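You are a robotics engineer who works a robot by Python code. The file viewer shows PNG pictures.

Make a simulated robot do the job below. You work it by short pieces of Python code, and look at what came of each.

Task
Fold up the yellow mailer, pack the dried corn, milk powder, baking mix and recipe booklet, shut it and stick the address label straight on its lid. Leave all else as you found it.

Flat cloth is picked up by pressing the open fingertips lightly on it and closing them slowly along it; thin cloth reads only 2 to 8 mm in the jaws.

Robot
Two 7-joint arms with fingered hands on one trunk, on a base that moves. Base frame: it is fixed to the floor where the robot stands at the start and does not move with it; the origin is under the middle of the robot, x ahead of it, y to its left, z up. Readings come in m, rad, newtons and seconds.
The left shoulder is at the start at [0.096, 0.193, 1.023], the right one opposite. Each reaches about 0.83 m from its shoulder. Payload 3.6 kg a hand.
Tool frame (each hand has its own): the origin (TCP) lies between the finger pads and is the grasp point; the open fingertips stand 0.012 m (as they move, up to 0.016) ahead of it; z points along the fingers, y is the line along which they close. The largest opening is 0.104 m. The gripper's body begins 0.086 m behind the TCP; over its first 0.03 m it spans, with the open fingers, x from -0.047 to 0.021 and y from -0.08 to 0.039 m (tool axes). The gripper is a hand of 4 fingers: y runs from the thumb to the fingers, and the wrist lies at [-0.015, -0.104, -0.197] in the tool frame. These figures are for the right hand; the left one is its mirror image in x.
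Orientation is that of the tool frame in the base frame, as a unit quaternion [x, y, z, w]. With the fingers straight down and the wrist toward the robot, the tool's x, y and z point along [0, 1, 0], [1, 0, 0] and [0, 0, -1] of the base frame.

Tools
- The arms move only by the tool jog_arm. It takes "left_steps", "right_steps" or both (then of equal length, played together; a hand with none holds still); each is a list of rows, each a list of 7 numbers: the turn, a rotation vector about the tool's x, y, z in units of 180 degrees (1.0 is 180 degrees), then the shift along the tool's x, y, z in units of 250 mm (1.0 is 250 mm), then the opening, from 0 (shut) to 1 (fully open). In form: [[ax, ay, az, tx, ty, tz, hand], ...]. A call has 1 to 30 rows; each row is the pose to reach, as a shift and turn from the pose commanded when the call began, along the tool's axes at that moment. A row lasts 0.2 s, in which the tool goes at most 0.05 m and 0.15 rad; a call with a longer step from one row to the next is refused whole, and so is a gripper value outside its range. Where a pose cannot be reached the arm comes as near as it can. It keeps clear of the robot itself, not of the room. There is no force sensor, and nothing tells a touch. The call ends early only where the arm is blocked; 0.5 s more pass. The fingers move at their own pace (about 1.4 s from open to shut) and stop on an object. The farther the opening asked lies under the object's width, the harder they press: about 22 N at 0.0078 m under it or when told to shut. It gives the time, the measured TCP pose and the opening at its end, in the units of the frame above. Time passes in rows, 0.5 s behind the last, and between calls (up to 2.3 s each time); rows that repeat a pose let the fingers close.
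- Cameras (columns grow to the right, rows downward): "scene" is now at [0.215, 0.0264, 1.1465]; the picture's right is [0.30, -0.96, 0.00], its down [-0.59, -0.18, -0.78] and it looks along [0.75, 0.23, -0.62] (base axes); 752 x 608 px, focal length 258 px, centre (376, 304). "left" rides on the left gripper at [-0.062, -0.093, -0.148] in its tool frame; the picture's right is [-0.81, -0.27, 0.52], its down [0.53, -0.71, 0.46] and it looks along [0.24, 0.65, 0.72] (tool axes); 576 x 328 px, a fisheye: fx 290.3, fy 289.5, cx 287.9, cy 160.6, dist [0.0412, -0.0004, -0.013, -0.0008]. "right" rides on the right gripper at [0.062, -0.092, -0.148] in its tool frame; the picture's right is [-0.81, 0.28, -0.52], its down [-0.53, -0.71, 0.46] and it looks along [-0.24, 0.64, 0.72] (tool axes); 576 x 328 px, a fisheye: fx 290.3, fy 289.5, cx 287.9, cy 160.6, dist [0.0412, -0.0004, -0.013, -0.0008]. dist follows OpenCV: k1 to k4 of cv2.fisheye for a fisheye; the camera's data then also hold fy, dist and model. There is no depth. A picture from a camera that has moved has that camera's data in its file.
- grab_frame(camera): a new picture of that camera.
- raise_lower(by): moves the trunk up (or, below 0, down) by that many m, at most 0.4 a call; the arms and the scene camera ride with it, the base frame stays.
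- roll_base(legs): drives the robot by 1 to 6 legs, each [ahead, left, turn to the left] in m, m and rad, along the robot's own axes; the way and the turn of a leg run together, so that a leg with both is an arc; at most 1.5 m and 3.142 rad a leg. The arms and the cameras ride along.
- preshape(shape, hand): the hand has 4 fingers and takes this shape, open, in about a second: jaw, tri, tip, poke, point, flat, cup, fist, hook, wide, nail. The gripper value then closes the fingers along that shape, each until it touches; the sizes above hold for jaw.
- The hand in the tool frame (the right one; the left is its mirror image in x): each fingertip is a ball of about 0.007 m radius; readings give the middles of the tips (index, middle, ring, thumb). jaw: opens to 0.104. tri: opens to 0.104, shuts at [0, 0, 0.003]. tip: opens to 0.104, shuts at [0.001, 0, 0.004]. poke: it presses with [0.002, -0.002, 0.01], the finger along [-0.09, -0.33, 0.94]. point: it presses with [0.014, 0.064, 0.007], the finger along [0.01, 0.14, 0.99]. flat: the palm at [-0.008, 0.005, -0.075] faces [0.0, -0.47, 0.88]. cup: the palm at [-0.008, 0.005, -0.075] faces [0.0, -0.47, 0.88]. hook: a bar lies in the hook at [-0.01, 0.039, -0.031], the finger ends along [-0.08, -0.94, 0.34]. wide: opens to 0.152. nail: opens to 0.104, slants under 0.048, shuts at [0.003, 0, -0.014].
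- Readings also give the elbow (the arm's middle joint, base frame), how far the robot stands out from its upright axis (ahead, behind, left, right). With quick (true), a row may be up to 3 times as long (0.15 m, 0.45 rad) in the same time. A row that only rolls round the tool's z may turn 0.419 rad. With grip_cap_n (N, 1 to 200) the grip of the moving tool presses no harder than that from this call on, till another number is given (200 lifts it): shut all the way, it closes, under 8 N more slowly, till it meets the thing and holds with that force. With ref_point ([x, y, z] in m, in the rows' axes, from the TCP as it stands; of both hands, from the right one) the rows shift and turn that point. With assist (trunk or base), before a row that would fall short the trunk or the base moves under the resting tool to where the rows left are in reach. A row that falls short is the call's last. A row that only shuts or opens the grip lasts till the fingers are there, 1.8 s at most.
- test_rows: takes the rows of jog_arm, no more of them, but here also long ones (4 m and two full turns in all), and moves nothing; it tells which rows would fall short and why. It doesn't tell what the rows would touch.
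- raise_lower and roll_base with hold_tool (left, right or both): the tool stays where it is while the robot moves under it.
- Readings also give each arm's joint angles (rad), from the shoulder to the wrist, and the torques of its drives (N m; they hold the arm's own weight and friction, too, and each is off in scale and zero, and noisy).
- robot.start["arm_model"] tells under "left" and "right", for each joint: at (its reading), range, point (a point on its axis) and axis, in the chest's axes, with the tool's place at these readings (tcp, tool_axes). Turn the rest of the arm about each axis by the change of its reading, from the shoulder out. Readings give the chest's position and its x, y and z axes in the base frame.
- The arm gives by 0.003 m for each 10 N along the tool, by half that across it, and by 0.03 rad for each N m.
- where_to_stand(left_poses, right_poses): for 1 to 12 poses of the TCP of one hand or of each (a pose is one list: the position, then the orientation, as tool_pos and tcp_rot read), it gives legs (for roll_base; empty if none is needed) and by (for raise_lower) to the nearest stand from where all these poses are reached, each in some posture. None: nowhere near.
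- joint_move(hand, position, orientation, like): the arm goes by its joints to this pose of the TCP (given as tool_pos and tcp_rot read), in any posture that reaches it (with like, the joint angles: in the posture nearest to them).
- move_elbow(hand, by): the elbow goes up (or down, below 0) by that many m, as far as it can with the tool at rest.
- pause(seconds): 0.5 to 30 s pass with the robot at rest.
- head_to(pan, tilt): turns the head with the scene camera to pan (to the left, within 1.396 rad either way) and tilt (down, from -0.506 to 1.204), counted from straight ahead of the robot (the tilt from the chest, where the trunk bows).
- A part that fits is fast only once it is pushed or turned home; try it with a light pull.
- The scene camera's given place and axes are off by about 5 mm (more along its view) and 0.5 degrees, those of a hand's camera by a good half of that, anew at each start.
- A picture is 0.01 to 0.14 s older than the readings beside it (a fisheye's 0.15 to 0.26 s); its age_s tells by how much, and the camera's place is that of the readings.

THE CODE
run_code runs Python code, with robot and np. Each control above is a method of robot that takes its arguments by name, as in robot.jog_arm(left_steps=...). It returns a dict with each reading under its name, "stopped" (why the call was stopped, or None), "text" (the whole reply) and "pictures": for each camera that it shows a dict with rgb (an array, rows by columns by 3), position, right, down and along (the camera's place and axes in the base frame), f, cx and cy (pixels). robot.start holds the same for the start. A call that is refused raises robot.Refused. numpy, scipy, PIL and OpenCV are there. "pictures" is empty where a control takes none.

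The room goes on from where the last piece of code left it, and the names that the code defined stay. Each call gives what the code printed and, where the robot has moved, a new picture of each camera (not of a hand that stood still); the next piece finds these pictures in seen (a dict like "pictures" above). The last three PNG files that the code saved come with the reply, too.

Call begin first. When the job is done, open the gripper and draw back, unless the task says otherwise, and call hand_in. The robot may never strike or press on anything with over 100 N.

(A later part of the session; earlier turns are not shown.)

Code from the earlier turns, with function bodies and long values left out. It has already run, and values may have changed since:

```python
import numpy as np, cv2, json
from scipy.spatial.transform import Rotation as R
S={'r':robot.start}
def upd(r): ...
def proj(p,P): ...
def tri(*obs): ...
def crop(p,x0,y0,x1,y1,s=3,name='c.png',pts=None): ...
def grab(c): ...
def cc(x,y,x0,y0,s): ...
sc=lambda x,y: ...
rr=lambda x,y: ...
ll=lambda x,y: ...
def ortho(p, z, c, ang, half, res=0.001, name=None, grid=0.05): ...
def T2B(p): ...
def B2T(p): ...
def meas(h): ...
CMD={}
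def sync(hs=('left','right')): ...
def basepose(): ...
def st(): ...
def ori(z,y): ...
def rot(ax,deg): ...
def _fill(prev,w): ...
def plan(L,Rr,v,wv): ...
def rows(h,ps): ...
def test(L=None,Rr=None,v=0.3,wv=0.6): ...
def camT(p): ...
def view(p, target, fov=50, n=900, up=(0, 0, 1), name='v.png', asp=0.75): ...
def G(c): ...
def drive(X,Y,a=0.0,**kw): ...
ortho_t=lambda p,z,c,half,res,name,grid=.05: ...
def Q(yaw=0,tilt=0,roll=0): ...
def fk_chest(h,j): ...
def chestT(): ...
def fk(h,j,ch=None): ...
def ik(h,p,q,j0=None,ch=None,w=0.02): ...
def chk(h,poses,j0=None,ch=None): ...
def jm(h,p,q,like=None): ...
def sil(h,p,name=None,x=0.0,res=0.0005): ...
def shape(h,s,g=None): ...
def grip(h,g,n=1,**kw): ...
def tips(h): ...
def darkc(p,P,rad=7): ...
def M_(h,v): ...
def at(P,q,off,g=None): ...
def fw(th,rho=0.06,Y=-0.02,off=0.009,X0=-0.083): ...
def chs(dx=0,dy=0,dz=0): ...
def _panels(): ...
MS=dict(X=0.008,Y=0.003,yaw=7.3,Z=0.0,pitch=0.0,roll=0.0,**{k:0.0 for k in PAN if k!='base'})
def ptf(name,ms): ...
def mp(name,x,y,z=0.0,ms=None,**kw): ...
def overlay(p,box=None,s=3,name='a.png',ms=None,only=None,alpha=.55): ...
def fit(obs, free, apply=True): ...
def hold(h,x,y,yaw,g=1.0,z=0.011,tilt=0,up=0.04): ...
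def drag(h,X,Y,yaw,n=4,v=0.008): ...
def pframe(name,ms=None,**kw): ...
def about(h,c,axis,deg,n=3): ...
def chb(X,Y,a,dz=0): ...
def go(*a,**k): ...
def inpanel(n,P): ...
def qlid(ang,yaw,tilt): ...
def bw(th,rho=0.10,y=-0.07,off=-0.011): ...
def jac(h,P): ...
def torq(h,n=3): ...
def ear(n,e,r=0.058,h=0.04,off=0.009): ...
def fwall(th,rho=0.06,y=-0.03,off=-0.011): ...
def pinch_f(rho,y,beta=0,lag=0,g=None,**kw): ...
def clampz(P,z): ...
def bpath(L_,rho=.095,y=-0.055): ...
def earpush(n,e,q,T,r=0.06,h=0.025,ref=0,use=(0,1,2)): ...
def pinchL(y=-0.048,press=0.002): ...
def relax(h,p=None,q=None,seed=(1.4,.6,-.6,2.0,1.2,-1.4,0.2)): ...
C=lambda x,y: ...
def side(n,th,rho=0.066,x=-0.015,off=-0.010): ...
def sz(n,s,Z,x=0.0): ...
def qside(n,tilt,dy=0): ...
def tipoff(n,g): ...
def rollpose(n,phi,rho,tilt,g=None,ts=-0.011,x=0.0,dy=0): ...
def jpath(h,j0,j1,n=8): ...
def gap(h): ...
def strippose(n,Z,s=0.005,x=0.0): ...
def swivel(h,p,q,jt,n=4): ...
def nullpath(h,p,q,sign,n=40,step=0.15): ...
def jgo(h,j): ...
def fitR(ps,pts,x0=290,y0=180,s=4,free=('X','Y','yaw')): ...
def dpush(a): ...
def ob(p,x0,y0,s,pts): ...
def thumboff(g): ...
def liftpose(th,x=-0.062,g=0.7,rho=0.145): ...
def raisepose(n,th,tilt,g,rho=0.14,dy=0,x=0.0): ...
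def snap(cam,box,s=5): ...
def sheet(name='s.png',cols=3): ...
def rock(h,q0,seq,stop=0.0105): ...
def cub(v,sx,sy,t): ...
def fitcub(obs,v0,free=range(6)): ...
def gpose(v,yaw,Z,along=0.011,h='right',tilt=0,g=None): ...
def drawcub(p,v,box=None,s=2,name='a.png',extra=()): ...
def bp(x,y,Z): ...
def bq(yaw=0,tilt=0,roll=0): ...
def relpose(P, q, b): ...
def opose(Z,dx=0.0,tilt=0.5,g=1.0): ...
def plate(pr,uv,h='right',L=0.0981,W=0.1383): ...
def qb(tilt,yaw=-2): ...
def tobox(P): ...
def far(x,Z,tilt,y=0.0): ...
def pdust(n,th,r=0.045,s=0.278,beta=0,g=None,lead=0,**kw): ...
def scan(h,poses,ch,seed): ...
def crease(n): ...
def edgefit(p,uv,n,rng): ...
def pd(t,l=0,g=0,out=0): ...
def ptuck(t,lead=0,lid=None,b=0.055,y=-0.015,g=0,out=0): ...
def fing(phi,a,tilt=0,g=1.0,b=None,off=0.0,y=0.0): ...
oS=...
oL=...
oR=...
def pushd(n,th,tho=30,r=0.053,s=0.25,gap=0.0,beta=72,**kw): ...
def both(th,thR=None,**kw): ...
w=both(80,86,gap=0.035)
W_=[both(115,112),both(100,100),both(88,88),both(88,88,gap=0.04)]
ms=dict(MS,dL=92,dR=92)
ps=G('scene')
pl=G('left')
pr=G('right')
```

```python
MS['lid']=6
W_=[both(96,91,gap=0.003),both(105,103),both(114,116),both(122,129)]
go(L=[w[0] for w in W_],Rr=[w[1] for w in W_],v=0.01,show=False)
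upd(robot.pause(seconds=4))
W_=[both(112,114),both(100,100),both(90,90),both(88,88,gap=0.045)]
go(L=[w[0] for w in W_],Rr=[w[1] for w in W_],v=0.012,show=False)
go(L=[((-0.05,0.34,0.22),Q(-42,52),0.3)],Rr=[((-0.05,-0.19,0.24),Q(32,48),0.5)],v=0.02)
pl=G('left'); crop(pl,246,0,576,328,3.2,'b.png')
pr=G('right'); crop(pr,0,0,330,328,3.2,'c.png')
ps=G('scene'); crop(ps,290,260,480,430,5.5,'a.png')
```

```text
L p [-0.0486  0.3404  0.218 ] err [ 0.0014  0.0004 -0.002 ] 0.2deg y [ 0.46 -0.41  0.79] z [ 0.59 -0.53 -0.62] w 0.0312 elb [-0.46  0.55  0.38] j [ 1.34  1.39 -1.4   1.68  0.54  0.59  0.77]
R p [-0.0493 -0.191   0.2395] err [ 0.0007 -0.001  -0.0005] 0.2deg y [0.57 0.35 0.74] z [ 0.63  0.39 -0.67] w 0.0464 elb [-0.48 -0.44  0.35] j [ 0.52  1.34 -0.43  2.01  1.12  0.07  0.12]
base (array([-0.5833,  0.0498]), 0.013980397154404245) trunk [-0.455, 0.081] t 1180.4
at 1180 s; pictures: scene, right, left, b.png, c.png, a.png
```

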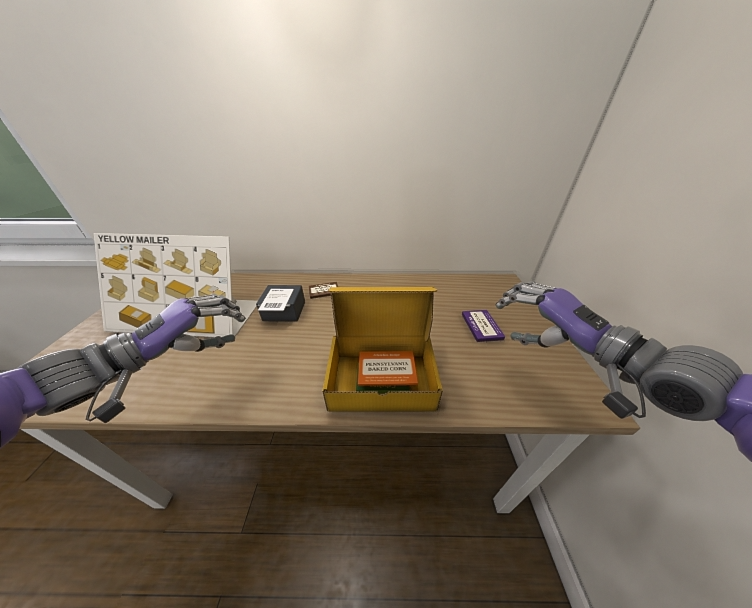

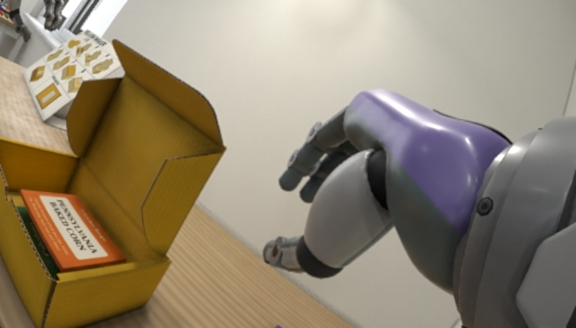

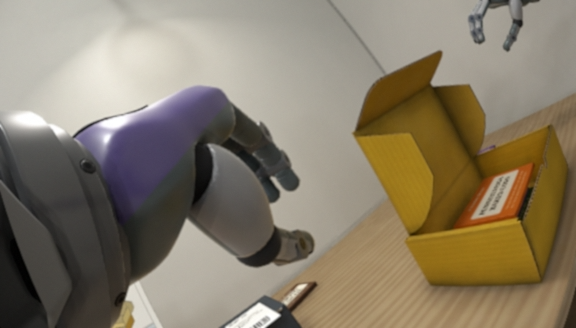

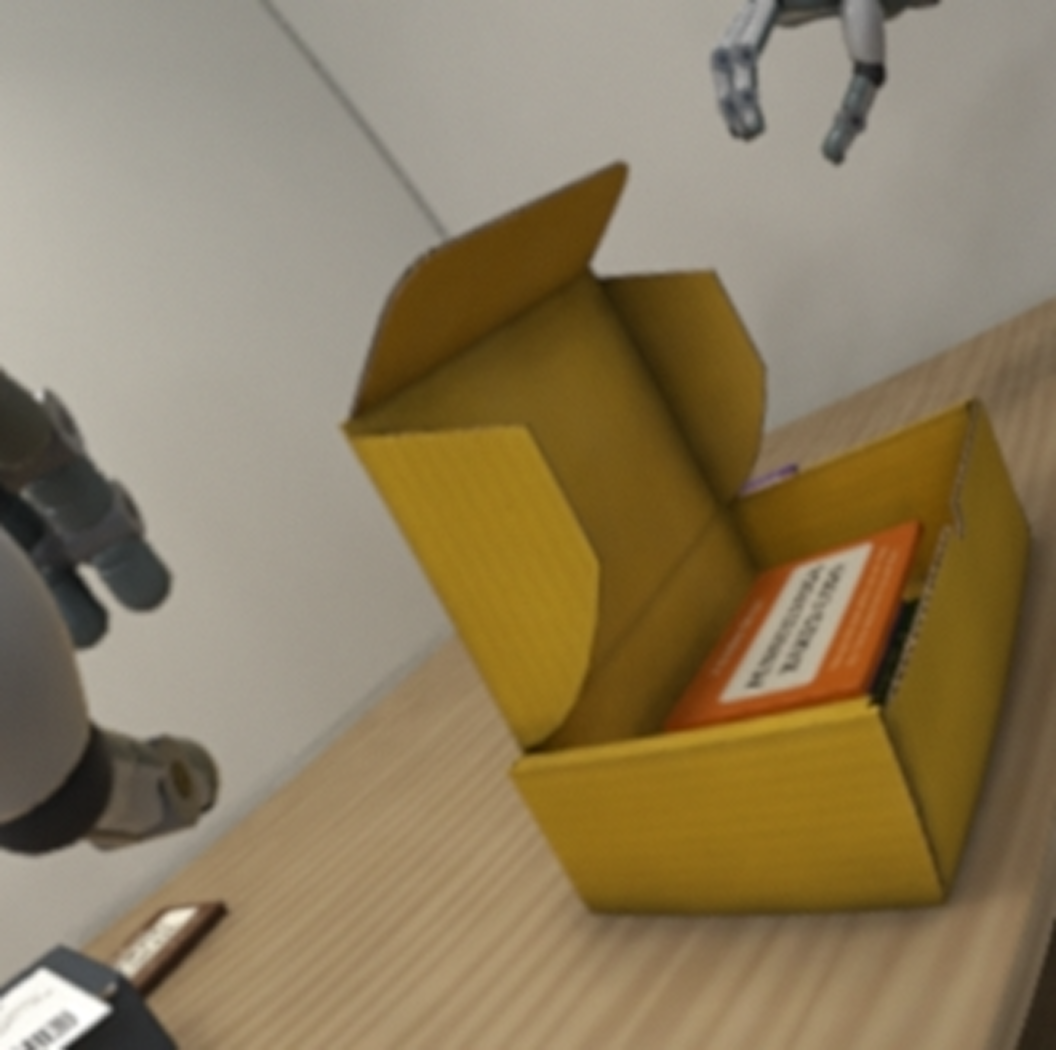

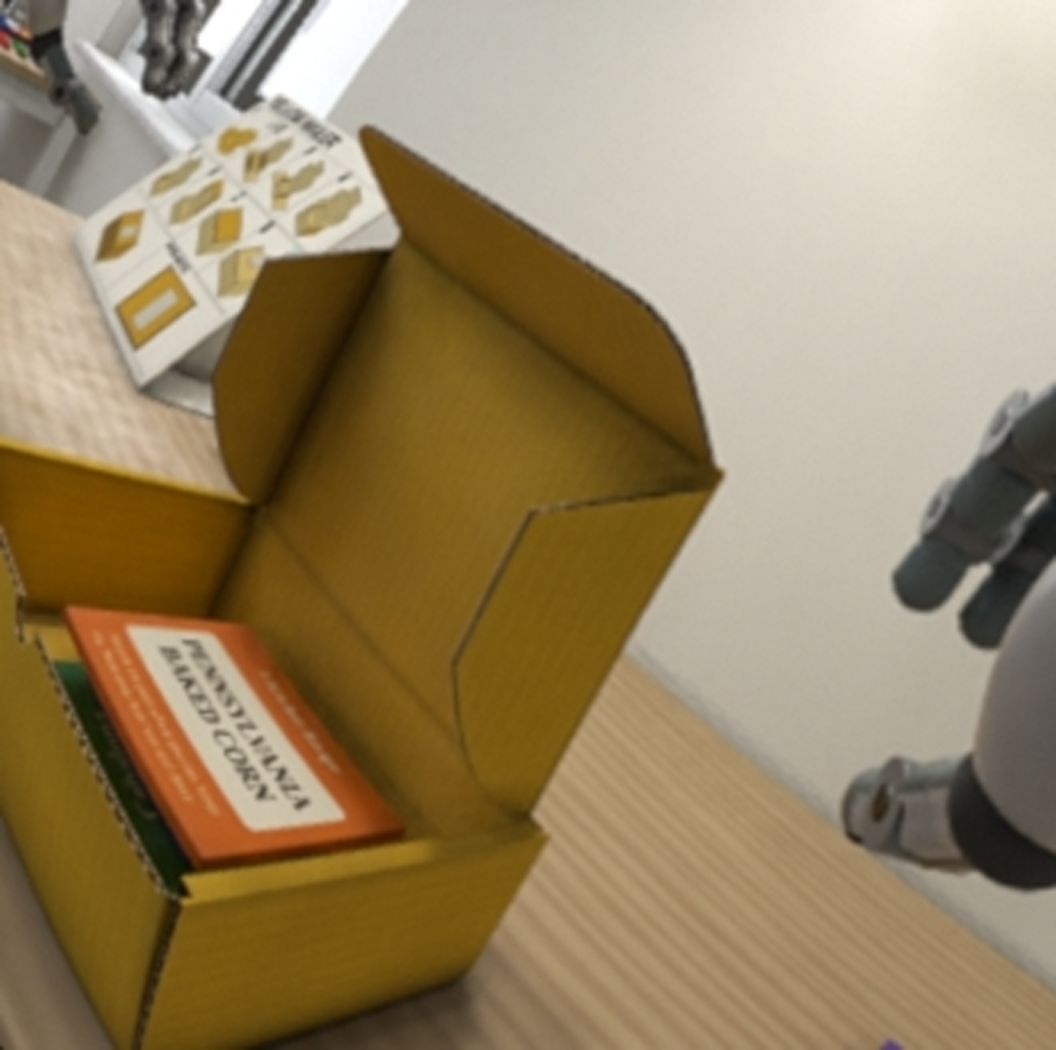

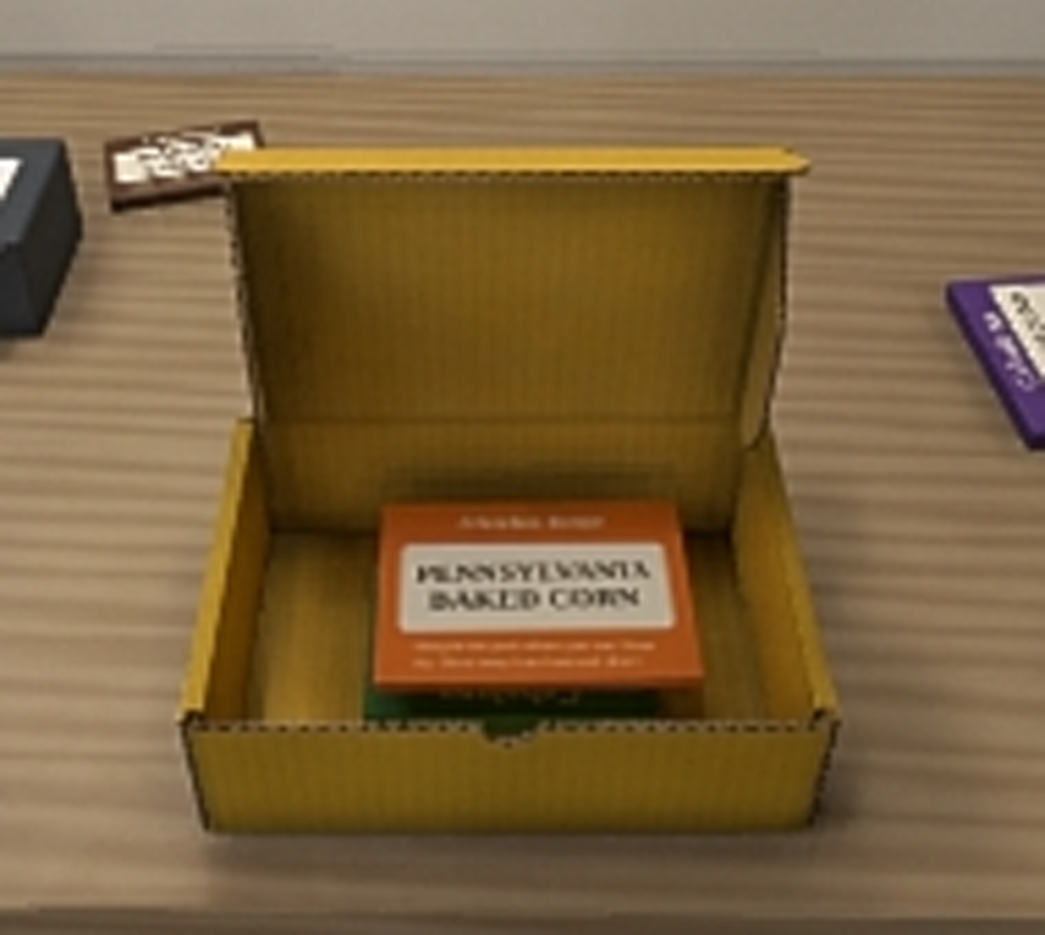

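```python
oS=ob(ps,290,260,5.5,[(208,831,'base',-0.08,0.125),(814,828,'base',-0.08,-0.125),(226,152,'lid',0.3205,0.1145),(789,149,'lid',0.3205,-0.1145),(244,335,'dL',0.289,0.187),(783,332,'dR',0.289,-0.187),(187,728,'f',-0.1612,0.122),(834,725,'f',-0.1612,-0.122)])
oL=ob(pl,246,0,3.2,[(342,427,'lid',0.3205,0.1145),(593,270,'lid',0.3205,-0.1145),(527,426,'dL',0.289,0.187),(714,269,'dR',0.289,-0.187),(592,912,'base',0.08,0.127),(946,903,'base',-0.08,0.127),(510,772,'b',0.1605,0.122),(975,400,'f',-0.1612,-0.122),(625,163,'t',0.390,-0.105),(402,280,'t',0.390,0.105)])
oR=ob(pr,0,0,3.2,[(400,240,'lid',0.3205,0.1145),(723,473,'lid',0.3205,-0.1145),(264,261,'dL',0.289,0.187),(533,512,'dR',0.289,-0.187),(546,835,'b',0.1605,-0.122),(363,127,'t',0.390,0.105),(176,897,'f',-0.1612,-0.122),(464,977,'base',0.08,-0.127)])
fit(oS+oL+oR,['X','Y','yaw','lid','dL','dR','b','f','t'])
for n,u,v in [('lidL',(342,427),(400,240)),('lidR',(593,270),(723,473)),('dL',(527,426),(264,261)),('dR',(714,269),(533,512)),('fR',(975,400),(176,897))]:
    X,e=tri((pl,*cc(*u,246,0,3.2)),(pr,*cc(*v,0,0,3.2))); print(n,tobox(X).round(4),e)
```

```text
{'X': -0.0124, 'Y': 0.0457, 'yaw': 0.5014, 'lid': 7.0881, 'dL': 99.4129, 'dR': 98.1937, 'b': 86.7206, 'f': 87.6526, 't': 56.1497} res [ 0.2 -1.1 -1.9 -0.1  0.1 -1.1  0.7 -0.3 -0.  -1.4 -0.2 -0.4  0.8 -1.9 -1.3 -0.9  1.2  1.5  0.2  1.3  2.1  1.3  1.4  2.   2.3  2.6  0.1  2.7  2.4
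 -0.2  1.7  1.8  1.   1.9 -0.4 -0.4  0.5 -1.2  2.   0.6 -0.2 -0.9  0.5 -0.2  0.2 -1.2  0.3 -1.1 -0.7  0.9  1.3  0.6]
lidL [0.0743 0.1144 0.2427] [0.0023, 0.0023]
lidR [ 0.0719 -0.113   0.2433] [0.0013, 0.0013]
dL [0.005  0.1014 0.207 ] [0.0018, 0.0018]
dR [ 0.0032 -0.1031  0.2081] [0.0022, 0.0022]
fR [-0.0827 -0.1228  0.0864] [0.0012, 0.0012]
at 1180 s; pictures: none, as the robot has not moved
```

```python
drive(-0.60,0.20,np.radians(3),hold_tool='both')
upd(robot.head_to(pan=-0.3,tilt=0.62))
phi0=180-MS['b']-MS['lid']; print(phi0)
POS0=fing(phi0,0.018,0,off=0.010)
go(Rr=[((-0.04,-0.12,0.33),Q(15,25),0.8),(POS0[0]+[-0.01,0,0.10],POS0[1],1.0),(POS0[0]+[0,0,0.08],POS0[1],1.0)],v=0.02,wv=0.12,show=False)
go(Rr=[POS0],v=0.012,show=False)
go(Rr=[fing(86,0.019,b=87),fing(80,0.022,b=88),fing(70,0.026,b=88),fing(62,0.028,b=88),fing(55,0.030,b=88)],v=0.007)
ms=dict(MS,b=88,lid=37)
pl=G('left'); overlay(pl,(320,40,576,310),4,'b.png',ms=ms,alpha=0.4)
ps=G('scene'); crop(ps,310,270,470,430,6,'a.png')
```

```text
L p [-0.05    0.3393  0.218 ] err [0. 0. 0.] 0.0deg y [ 0.46 -0.41  0.79] z [ 0.59 -0.52 -0.62] w 0.0312 elb [-0.43  0.66  0.31] j [ 1.13  1.05 -1.07  1.89  0.96  0.1   0.17]
R p [-0.0486 -0.1899  0.2394] err [0. 0. 0.] 0.0deg y [0.57 0.35 0.74] z [ 0.63  0.4  -0.67] w 0.0512 elb [-0.49 -0.3   0.41] j [ 0.84  1.56 -0.87  1.55  0.5   0.61  0.94]
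base (array([-0.5988,  0.2046]), 0.04998039715440428) trunk [-0.455, 0.082] t 1184.7
86.19127431073476
L p [-0.0501  0.3392  0.2181] err [-0.0001 -0.0001  0.0001] 0.2deg y [ 0.46 -0.41  0.79] z [ 0.59 -0.53 -0.62] w 0.0312 elb [-0.43  0.66  0.3 ] j [ 1.13  1.06 -1.05  1.9   0.96  0.09  0.17]
R p [-0.0544  0.0435  0.1981] err [ 0.0018 -0.0018 -0.0002] 0.4deg y [1.   0.01 0.01] z [ 0.01  0.   -1.  ] w 0.097 elb [-0.31 -0.19  0.52] j [-0.66  2.33  0.83  2.01  1.02 -0.92  1.47]
base (array([-0.5989,  0.2047]), 0.047980397154404275) trunk [-0.455, 0.082] t 1195.7
at 1197 s; pictures: scene, right, b.png, a.png
```

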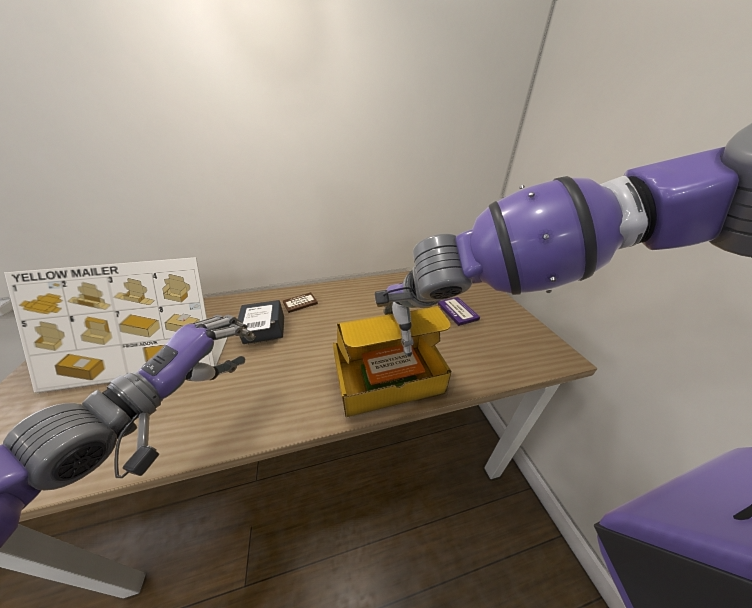

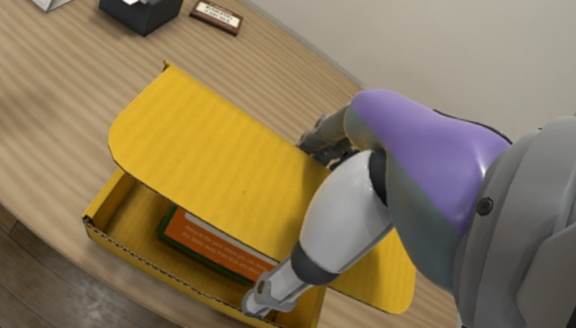

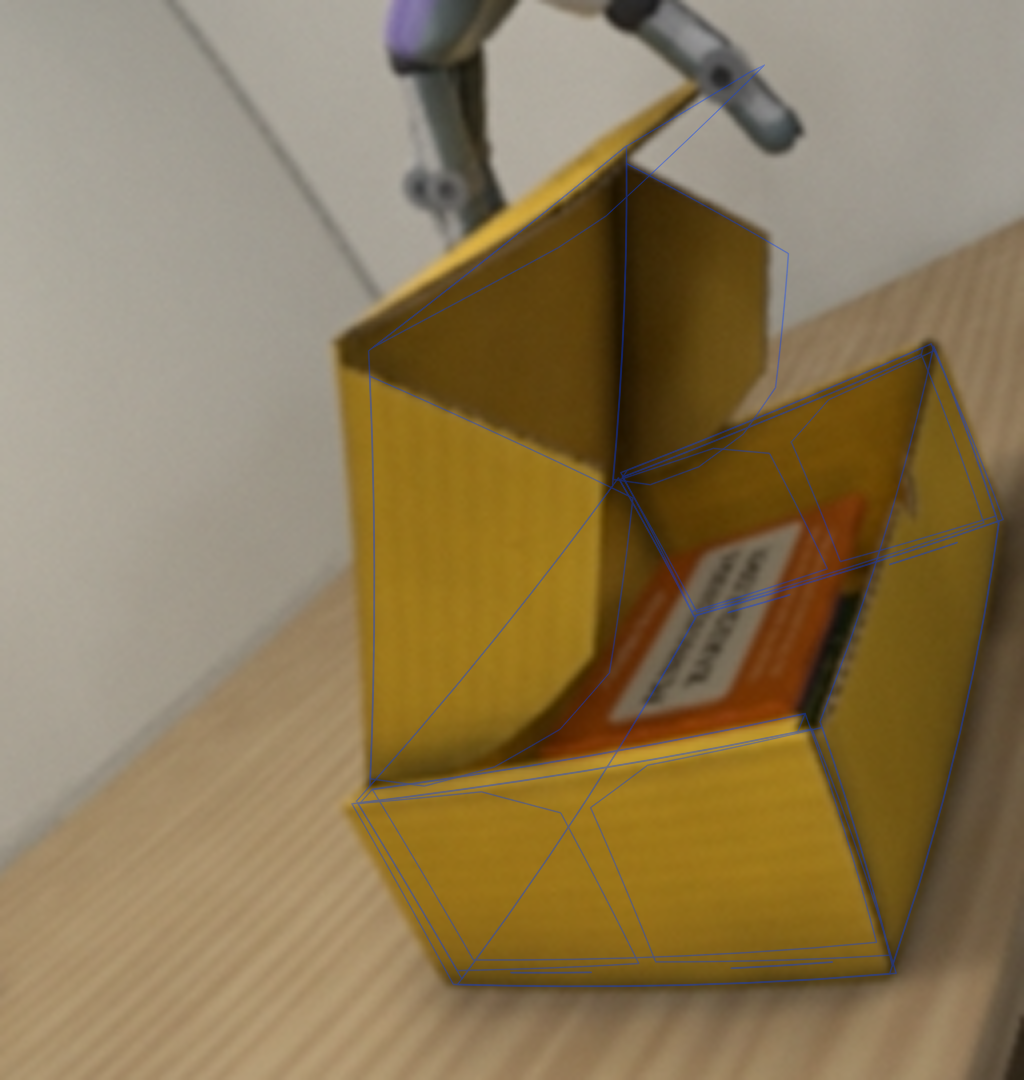

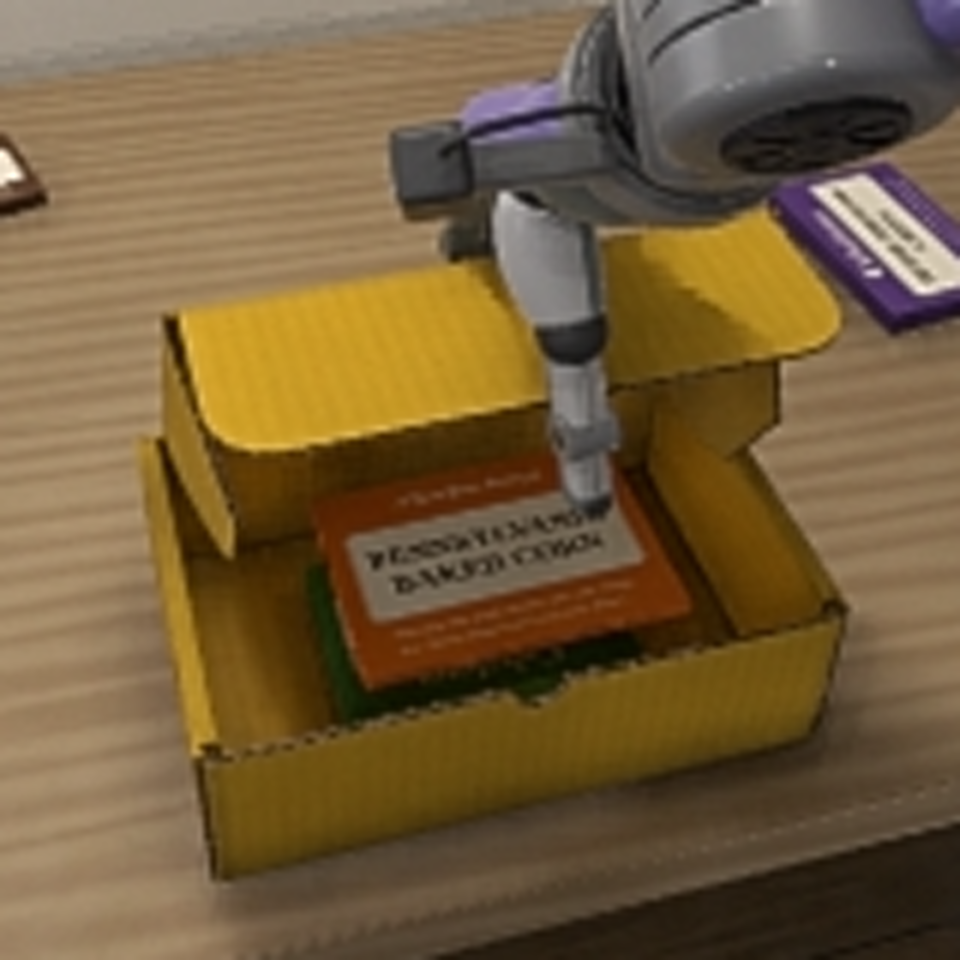

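```python
def corner(phi,t,a,b,bw=87,y=0.0,offT=0.0):
    kw=dict(b=bw,lid=180-bw-phi,t=t)
    F=mp('lid',0.3205-a,y,-0.0085,**kw); T=mp('t',0.3205+b,y,-(0.0085+offT),**kw)
    d=F-T; n=np.linalg.norm(d); ey=d/n; ex=rot('z',MS['yaw']).apply([0,1,0]); ez=np.cross(ex,ey)
    g=(n-0.015)/0.104
    return ((F+T)/2+0.0005*ey-0.003*ez,R.from_matrix(np.c_[ex,ey,ez]),float(g))
for args in [(33,56,0.042,0.058),(33,75,0.042,0.054),(32,92,0.042,0.049),(31,106,0.042,0.045),(22,102,0.042,0.032)]:
    P,q,g=corner(*args); print(args,tobox(P).round(3),'tilt %.1f'%np.degrees(np.arcsin(q.apply([0,1,0])[2])),'g %.2f'%g,'thumb',tobox(P+q.apply(thumboff(g))).round(3),'tip',tobox(mp('t',0.394,0,b=87,lid=93-args[0],t=args[1])).round(3))
r=upd(robot.move_elbow(hand='right',by=-0.2)); st()
test(Rr=[fing(45,0.033,b=88),fing(33,0.04,b=88),corner(33,56,0.042,0.058),corner(31,106,0.042,0.045),corner(22,102,0.042,0.032)])
```

```text
(33, 56, 0.042, 0.058) [-0.058  0.     0.158] tilt -0.5 g 0.78 thumb [-0.107  0.     0.156] tip [-0.118  0.     0.141]
(33, 75, 0.042, 0.054) [-0.053  0.     0.15 ] tilt 9.3 g 0.69 thumb [-0.096  0.     0.141] tip [-0.105  0.     0.121]
(32, 92, 0.042, 0.049) [-0.048  0.     0.144] tilt 17.8 g 0.58 thumb [-0.083 -0.     0.13 ] tip [-0.088  0.     0.104]
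(31, 106, 0.042, 0.045) [-0.043  0.     0.14 ] tilt 24.1 g 0.49 thumb [-0.073  0.     0.124] tip [-0.072  0.     0.094]
(22, 102, 0.042, 0.032) [-0.051  0.     0.127] tilt 21.6 g 0.44 thumb [-0.078  0.     0.113] tip [-0.077 -0.     0.07 ]
L p [-0.0498  0.3392  0.2179] err [ 0.0001 -0.0001 -0.0001] 0.2deg y [ 0.46 -0.41  0.79] z [ 0.59 -0.53 -0.62] w 0.0313 elb [-0.43  0.66  0.3 ] j [ 1.12  1.05 -1.07  1.89  0.95  0.1   0.18]
R p [-0.0542  0.0438  0.198 ] err [ 0.002  -0.0015 -0.0003] 0.3deg y [1.   0.01 0.  ] z [ 0. -0. -1.] w 0.0941 elb [-0.32 -0.22  0.43] j [-1.15  2.19  1.44  2.    0.92 -1.2   1.25]
base (array([-0.5988,  0.2046]), 0.047980397154404275) trunk [-0.455, 0.082] t 1200.9
every row is in reach
right fingertips at the last pose, as now bent (base frame): [[0.661, 0.026, 0.941], [0.68, 0.021, 0.946], [0.691, 0.007, 0.949], [0.591, -0.047, 0.904]]
at 1201 s; pictures: scene
```

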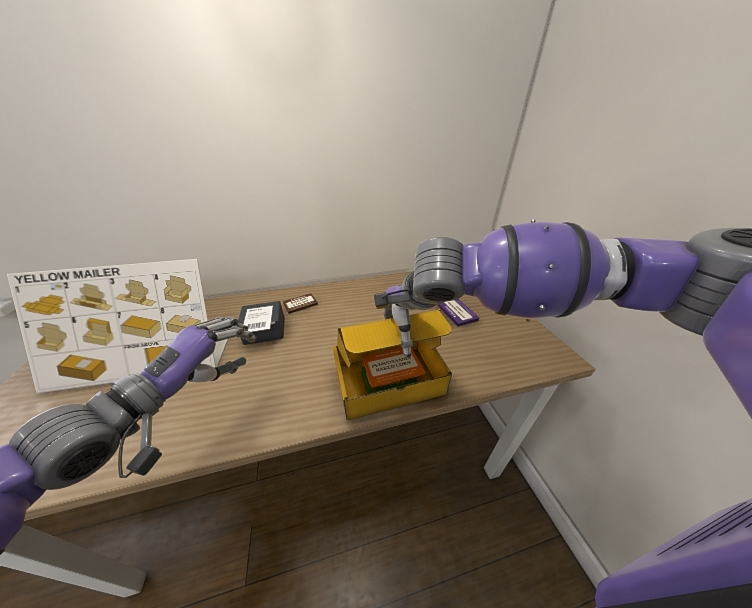

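```python
print(S['r']['right_fingertips'])
test(Rr=[fing(45,0.033,b=88),fing(33,0.04,b=88),corner(33,56,0.042,0.058),corner(31,106,0.042,0.045),corner(22,102,0.042,0.032),fing(22,0.042,20,0.7),fing(10,0.04,15,0.7),fing(0,0.03,10,0.7)])
j,e,a_,pts=ik('right',CMD['right'][0],CMD['right'][1],(1.3,0.8,-0.78,1.95,0.7,-1.55,0.86)); print(j,e,pts[3])
jpath('right',S['r']['right_joint angles'],j,6)
```

```text
[[0.0061, 0.0488, 0.0045], [-0.0111, 0.0591, 0.0036], [-0.028, 0.0591, 0.0008], [0.0, -0.06, 0.0004]]
every row is in reach
right fingertips at the last pose, as now bent (base frame): [[0.635, 0.002, 0.892], [0.654, -0.004, 0.895], [0.665, -0.017, 0.899], [0.56, -0.075, 0.877]]
[ 1.2773  0.7918 -0.7983  2.0002  0.6946 -1.5749  0.8877] 1.3177014134844739e-06 [-0.328  -0.1838  0.2945]
0.00 tcp [-0.06  0.04  0.2 ] cam [-0.15  0.1   0.35] elb [-0.32 -0.21  0.43] wr [-0.16  0.03  0.4 ]
0.17 tcp [-0.05 -0.13  0.25] cam [-0.14 -0.01  0.37] elb [-0.38 -0.26  0.47] wr [-0.17 -0.07  0.43]
0.33 tcp [-0.1  -0.24  0.26] cam [-0.15 -0.11  0.37] elb [-0.46 -0.29  0.46] wr [-0.2  -0.16  0.44]
0.50 tcp [-0.14 -0.28  0.22] cam [-0.17 -0.15  0.35] elb [-0.5 -0.3  0.4] wr [-0.22 -0.2   0.41]
0.67 tcp [-0.13 -0.22  0.16] cam [-0.17 -0.11  0.31] elb [-0.48 -0.28  0.33] wr [-0.21 -0.17  0.37]
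0.83 tcp [-0.09 -0.1   0.15] cam [-0.15 -0.02  0.31] elb [-0.42 -0.24  0.29] wr [-0.18 -0.09  0.36]
1.00 tcp [-0.06  0.05  0.2 ] cam [-0.15  0.11  0.35] elb [-0.33 -0.18  0.29] wr [-0.16  0.03  0.4 ]
at 1204 s; pictures: scene
```

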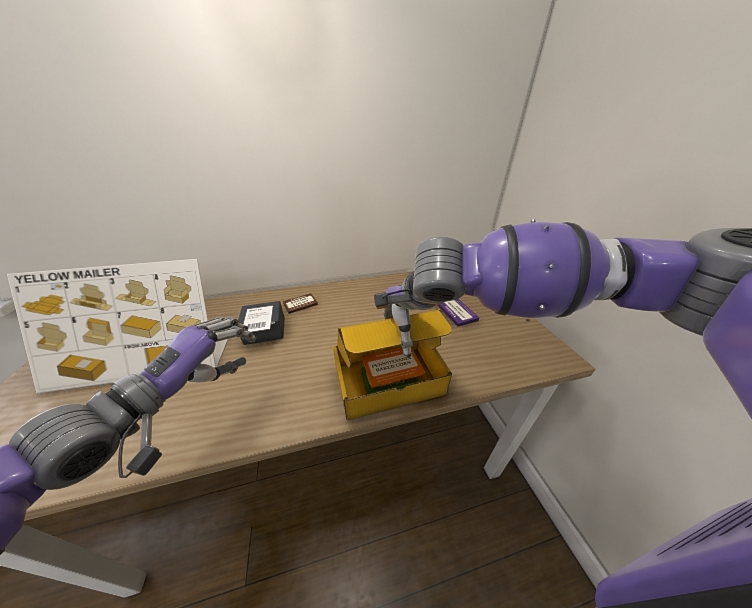

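```python
go(Rr=[fing(50,0.030,b=88),fing(42,0.031,b=88),fing(34,0.033,b=87)],v=0.006)
print(S['r']['right_fingertips'])
ms=dict(MS,b=87,lid=59)
pl=G('left'); overlay(pl,(320,40,576,310),4,'b.png',ms=ms,alpha=0.4)
pr=G('right'); overlay(pr,None,2,'c.png',ms=ms,alpha=0.4)
ps=G('scene'); overlay(ps,(310,280,470,440),6,'a.png',ms=ms,alpha=0.4);
```

```text
L p [-0.049   0.3397  0.2172] err [ 0.0009  0.0004 -0.0008] 0.2deg y [ 0.46 -0.41  0.79] z [ 0.59 -0.52 -0.62] w 0.0313 elb [-0.44  0.66  0.3 ] j [ 1.12  1.05 -1.07  1.89  0.95  0.1   0.18]
R p [-0.0864  0.0439  0.1643] err [ 0.0012 -0.0012 -0.0007] 0.4deg y [1.   0.01 0.01] z [ 0.01  0.   -1.  ] w 0.0942 elb [-0.32 -0.21  0.45] j [-0.97  2.19  1.1   2.12  0.83 -1.08  1.47]
base (array([-0.5989,  0.2047]), 0.047980397154404275) trunk [-0.455, 0.082] t 1208.0
[[0.0049, 0.049, 0.0047], [-0.0111, 0.0591, 0.0036], [-0.028, 0.0591, 0.0008], [0.0, -0.06, 0.0004]]
at 1211 s; pictures: scene, right, b.png, c.png, a.png
```

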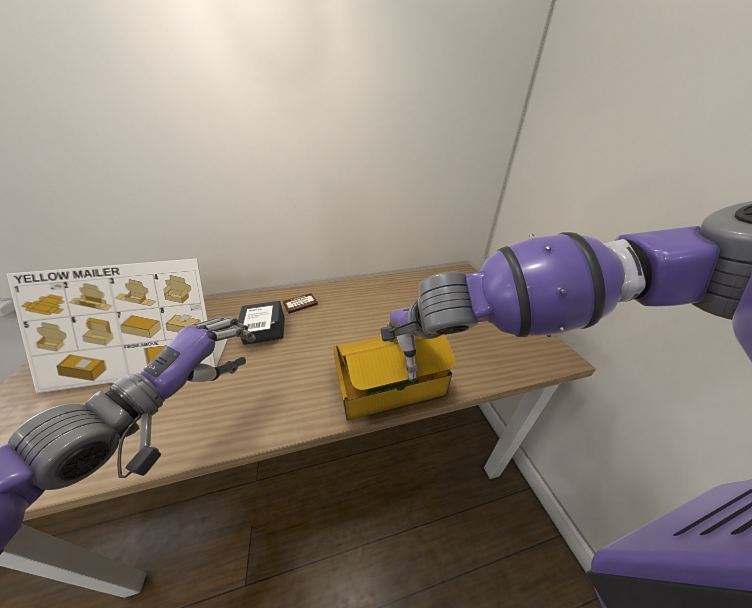

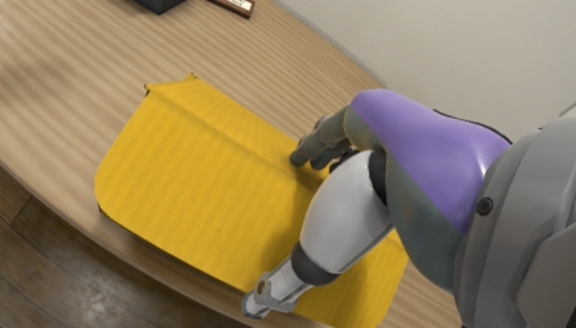

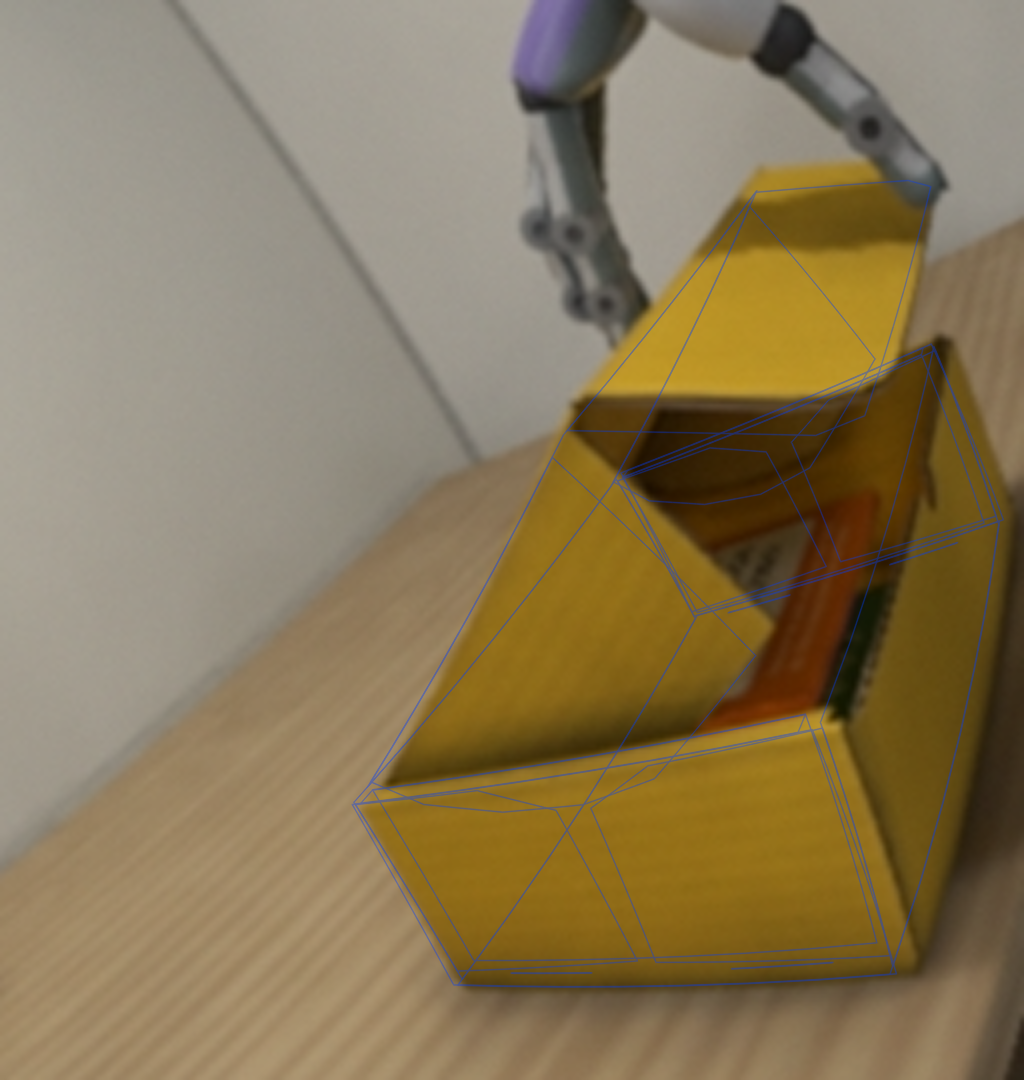

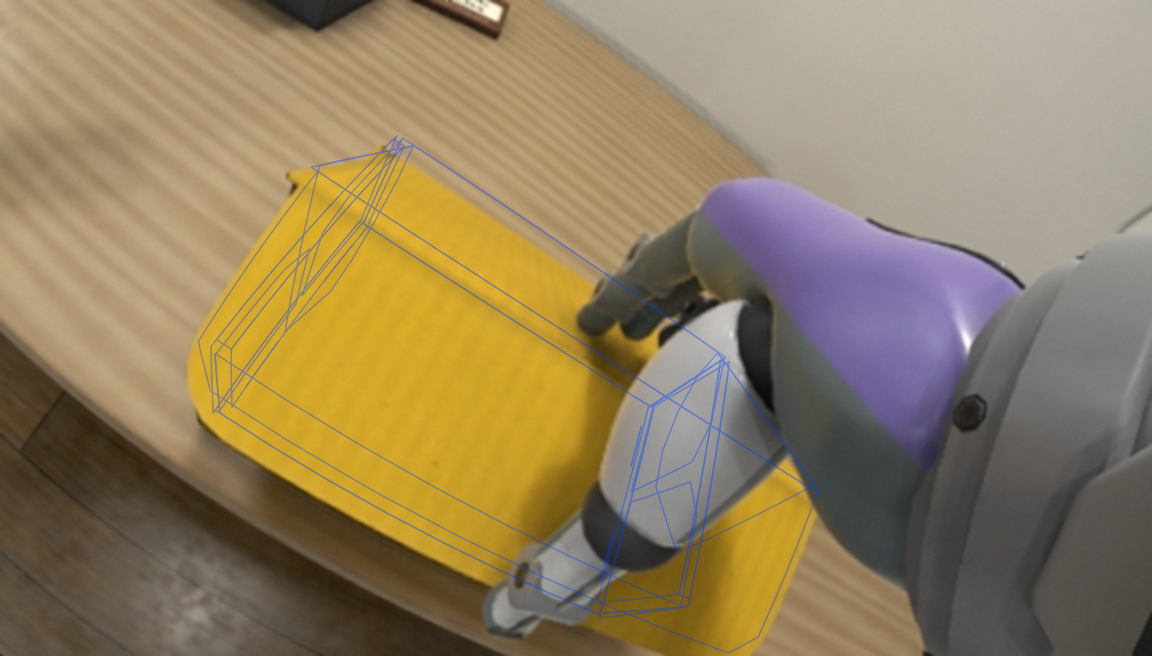

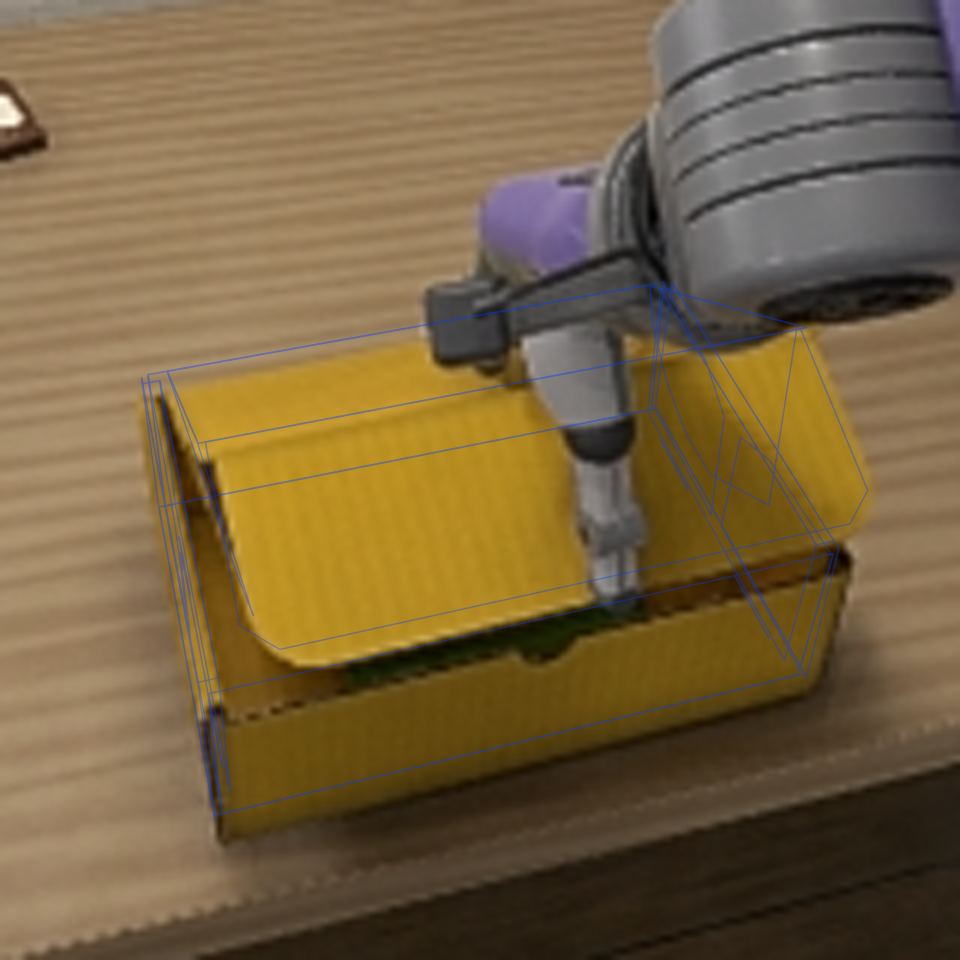

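```python
oS=ob(ps,310,280,6,[(222,840,'base',-0.08,0.125),(812,692,'base',-0.08,-0.125),(206,462,'lid',0.3205,0.1145),(208,722,'f',-0.1612,0.122),(849,567,'f',-0.1612,-0.122),(275,656,'t',0.390,0.105)])
oL=ob(pl,320,40,4,[(573,404,'lid',0.3205,0.1145),(762,168,'lid',0.3205,-0.1145),(777,627,'dL',0.289,0.187),(466,986,'base',0.08,0.127),(919,973,'base',-0.08,0.127),(357,807,'b',0.1605,0.122),(944,339,'f',-0.1612,-0.122),(880,385,'t',0.390,0.105)])
oR=ob(pr,0,0,2,[(287,174,'lid',0.3205,0.1145),(383,146,'b',0.1605,0.122),(190,390,'t',0.390,0.105)])
MS['lid']=57
fit(oS+oL+oR,['X','Y','yaw','lid','b','t'])
print('phi',180-MS['b']-MS['lid'])
T_=tips('right'); M,t=ptf('lid',MS); print(((T_-t)@M).round(4)); M,t=ptf('t',MS); print(((T_[3]-t)@M).round(4))
```

```text
{'X': -0.02, 'Y': 0.0473, 'yaw': 1.8196, 'lid': 55.548, 'b': 88.597, 't': 57.5181} res [-0.5 -0.  -0.4 -1.6 -1.6 -1.2  0.9 -0.6 -1.6 -0.7 -0.9 -0.3  2.4  1.1 -0.6  1.9  2.5  0.7  1.6  2.5  0.8  0.6  4.4 -0.6 -0.1  0.6 -2.   0.9  2.3
 -1.   1.6 -0.3 -1.7  0.2]
phi 35.85492806582649
[[ 0.2861  0.0024 -0.0042]
 [ 0.2789 -0.0138 -0.0108]
 [ 0.2809 -0.0307 -0.0128]
 [ 0.3766  0.0002  0.0568]]
[ 0.3986  0.0002 -0.0168]
at 1211 s; pictures: none, as the robot has not moved
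```

```python
W_=[corner(34.5,57.5,0.034,0.066,bw=88.5,offT=0.008),corner(34.5,57.5,0.034,0.060,bw=88.5,offT=0.003),corner(34.5,62,0.034,0.059,bw=88.5),corner(34.5,71,0.035,0.057,bw=88),corner(34,80,0.036,0.055,bw=88)]
for P,q,g in W_: print(tobox(P).round(4),'tilt %.1f'%np.degrees(np.arcsin(q.apply([0,1,0])[2])),'g %.2f'%g)
print(tobox(CMD['right'][0]))
go(Rr=W_,v=0.008,wv=0.05,grip_cap_n=22)
print(S['r']['right_fingertips'])
ms=dict(MS,b=88,lid=57,t=80)
pl=G('left'); overlay(pl,(320,40,576,310),4,'b.png',ms=ms,alpha=0.4)
pr=G('right'); overlay(pr,None,2,'c.png',ms=ms,alpha=0.4);
```

```text
[-0.0664 -0.      0.1652] tilt -0.9 g 0.82
[-0.0627  0.      0.164 ] tilt 0.4 g 0.75
[-0.0612  0.      0.1607] tilt 4.8 g 0.72
[-0.0577  0.      0.1567] tilt 9.6 g 0.68
[-0.055   0.      0.1521] tilt 14.6 g 0.64
[-0.0677 -0.0001  0.165 ]
L p [-0.0492  0.3387  0.2188] err [ 0.0007 -0.0007  0.0008] 0.1deg y [ 0.46 -0.41  0.79] z [ 0.59 -0.52 -0.62] w 0.0313 elb [-0.44  0.66  0.3 ] j [ 1.13  1.06 -1.06  1.9   0.96  0.09  0.17]
R p [-0.0751  0.0447  0.1525] err [-0.0001 -0.0008  0.0004] 0.1deg y [0.97 0.03 0.25] z [ 0.25  0.01 -0.97] w 0.0715 elb [-0.31 -0.21  0.46] j [-0.89  2.23  0.84  2.2   0.36 -1.06  1.84]
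base (array([-0.5989,  0.2047]), 0.047980397154404275) trunk [-0.455, 0.082] t 1214.8
[[0.0064, 0.0463, 0.0052], [-0.0112, 0.043, 0.0042], [-0.0276, 0.0428, -0.0001], [0.0004, -0.0377, 0.0025]]
at 1215 s; pictures: scene, right, b.png, c.png
```

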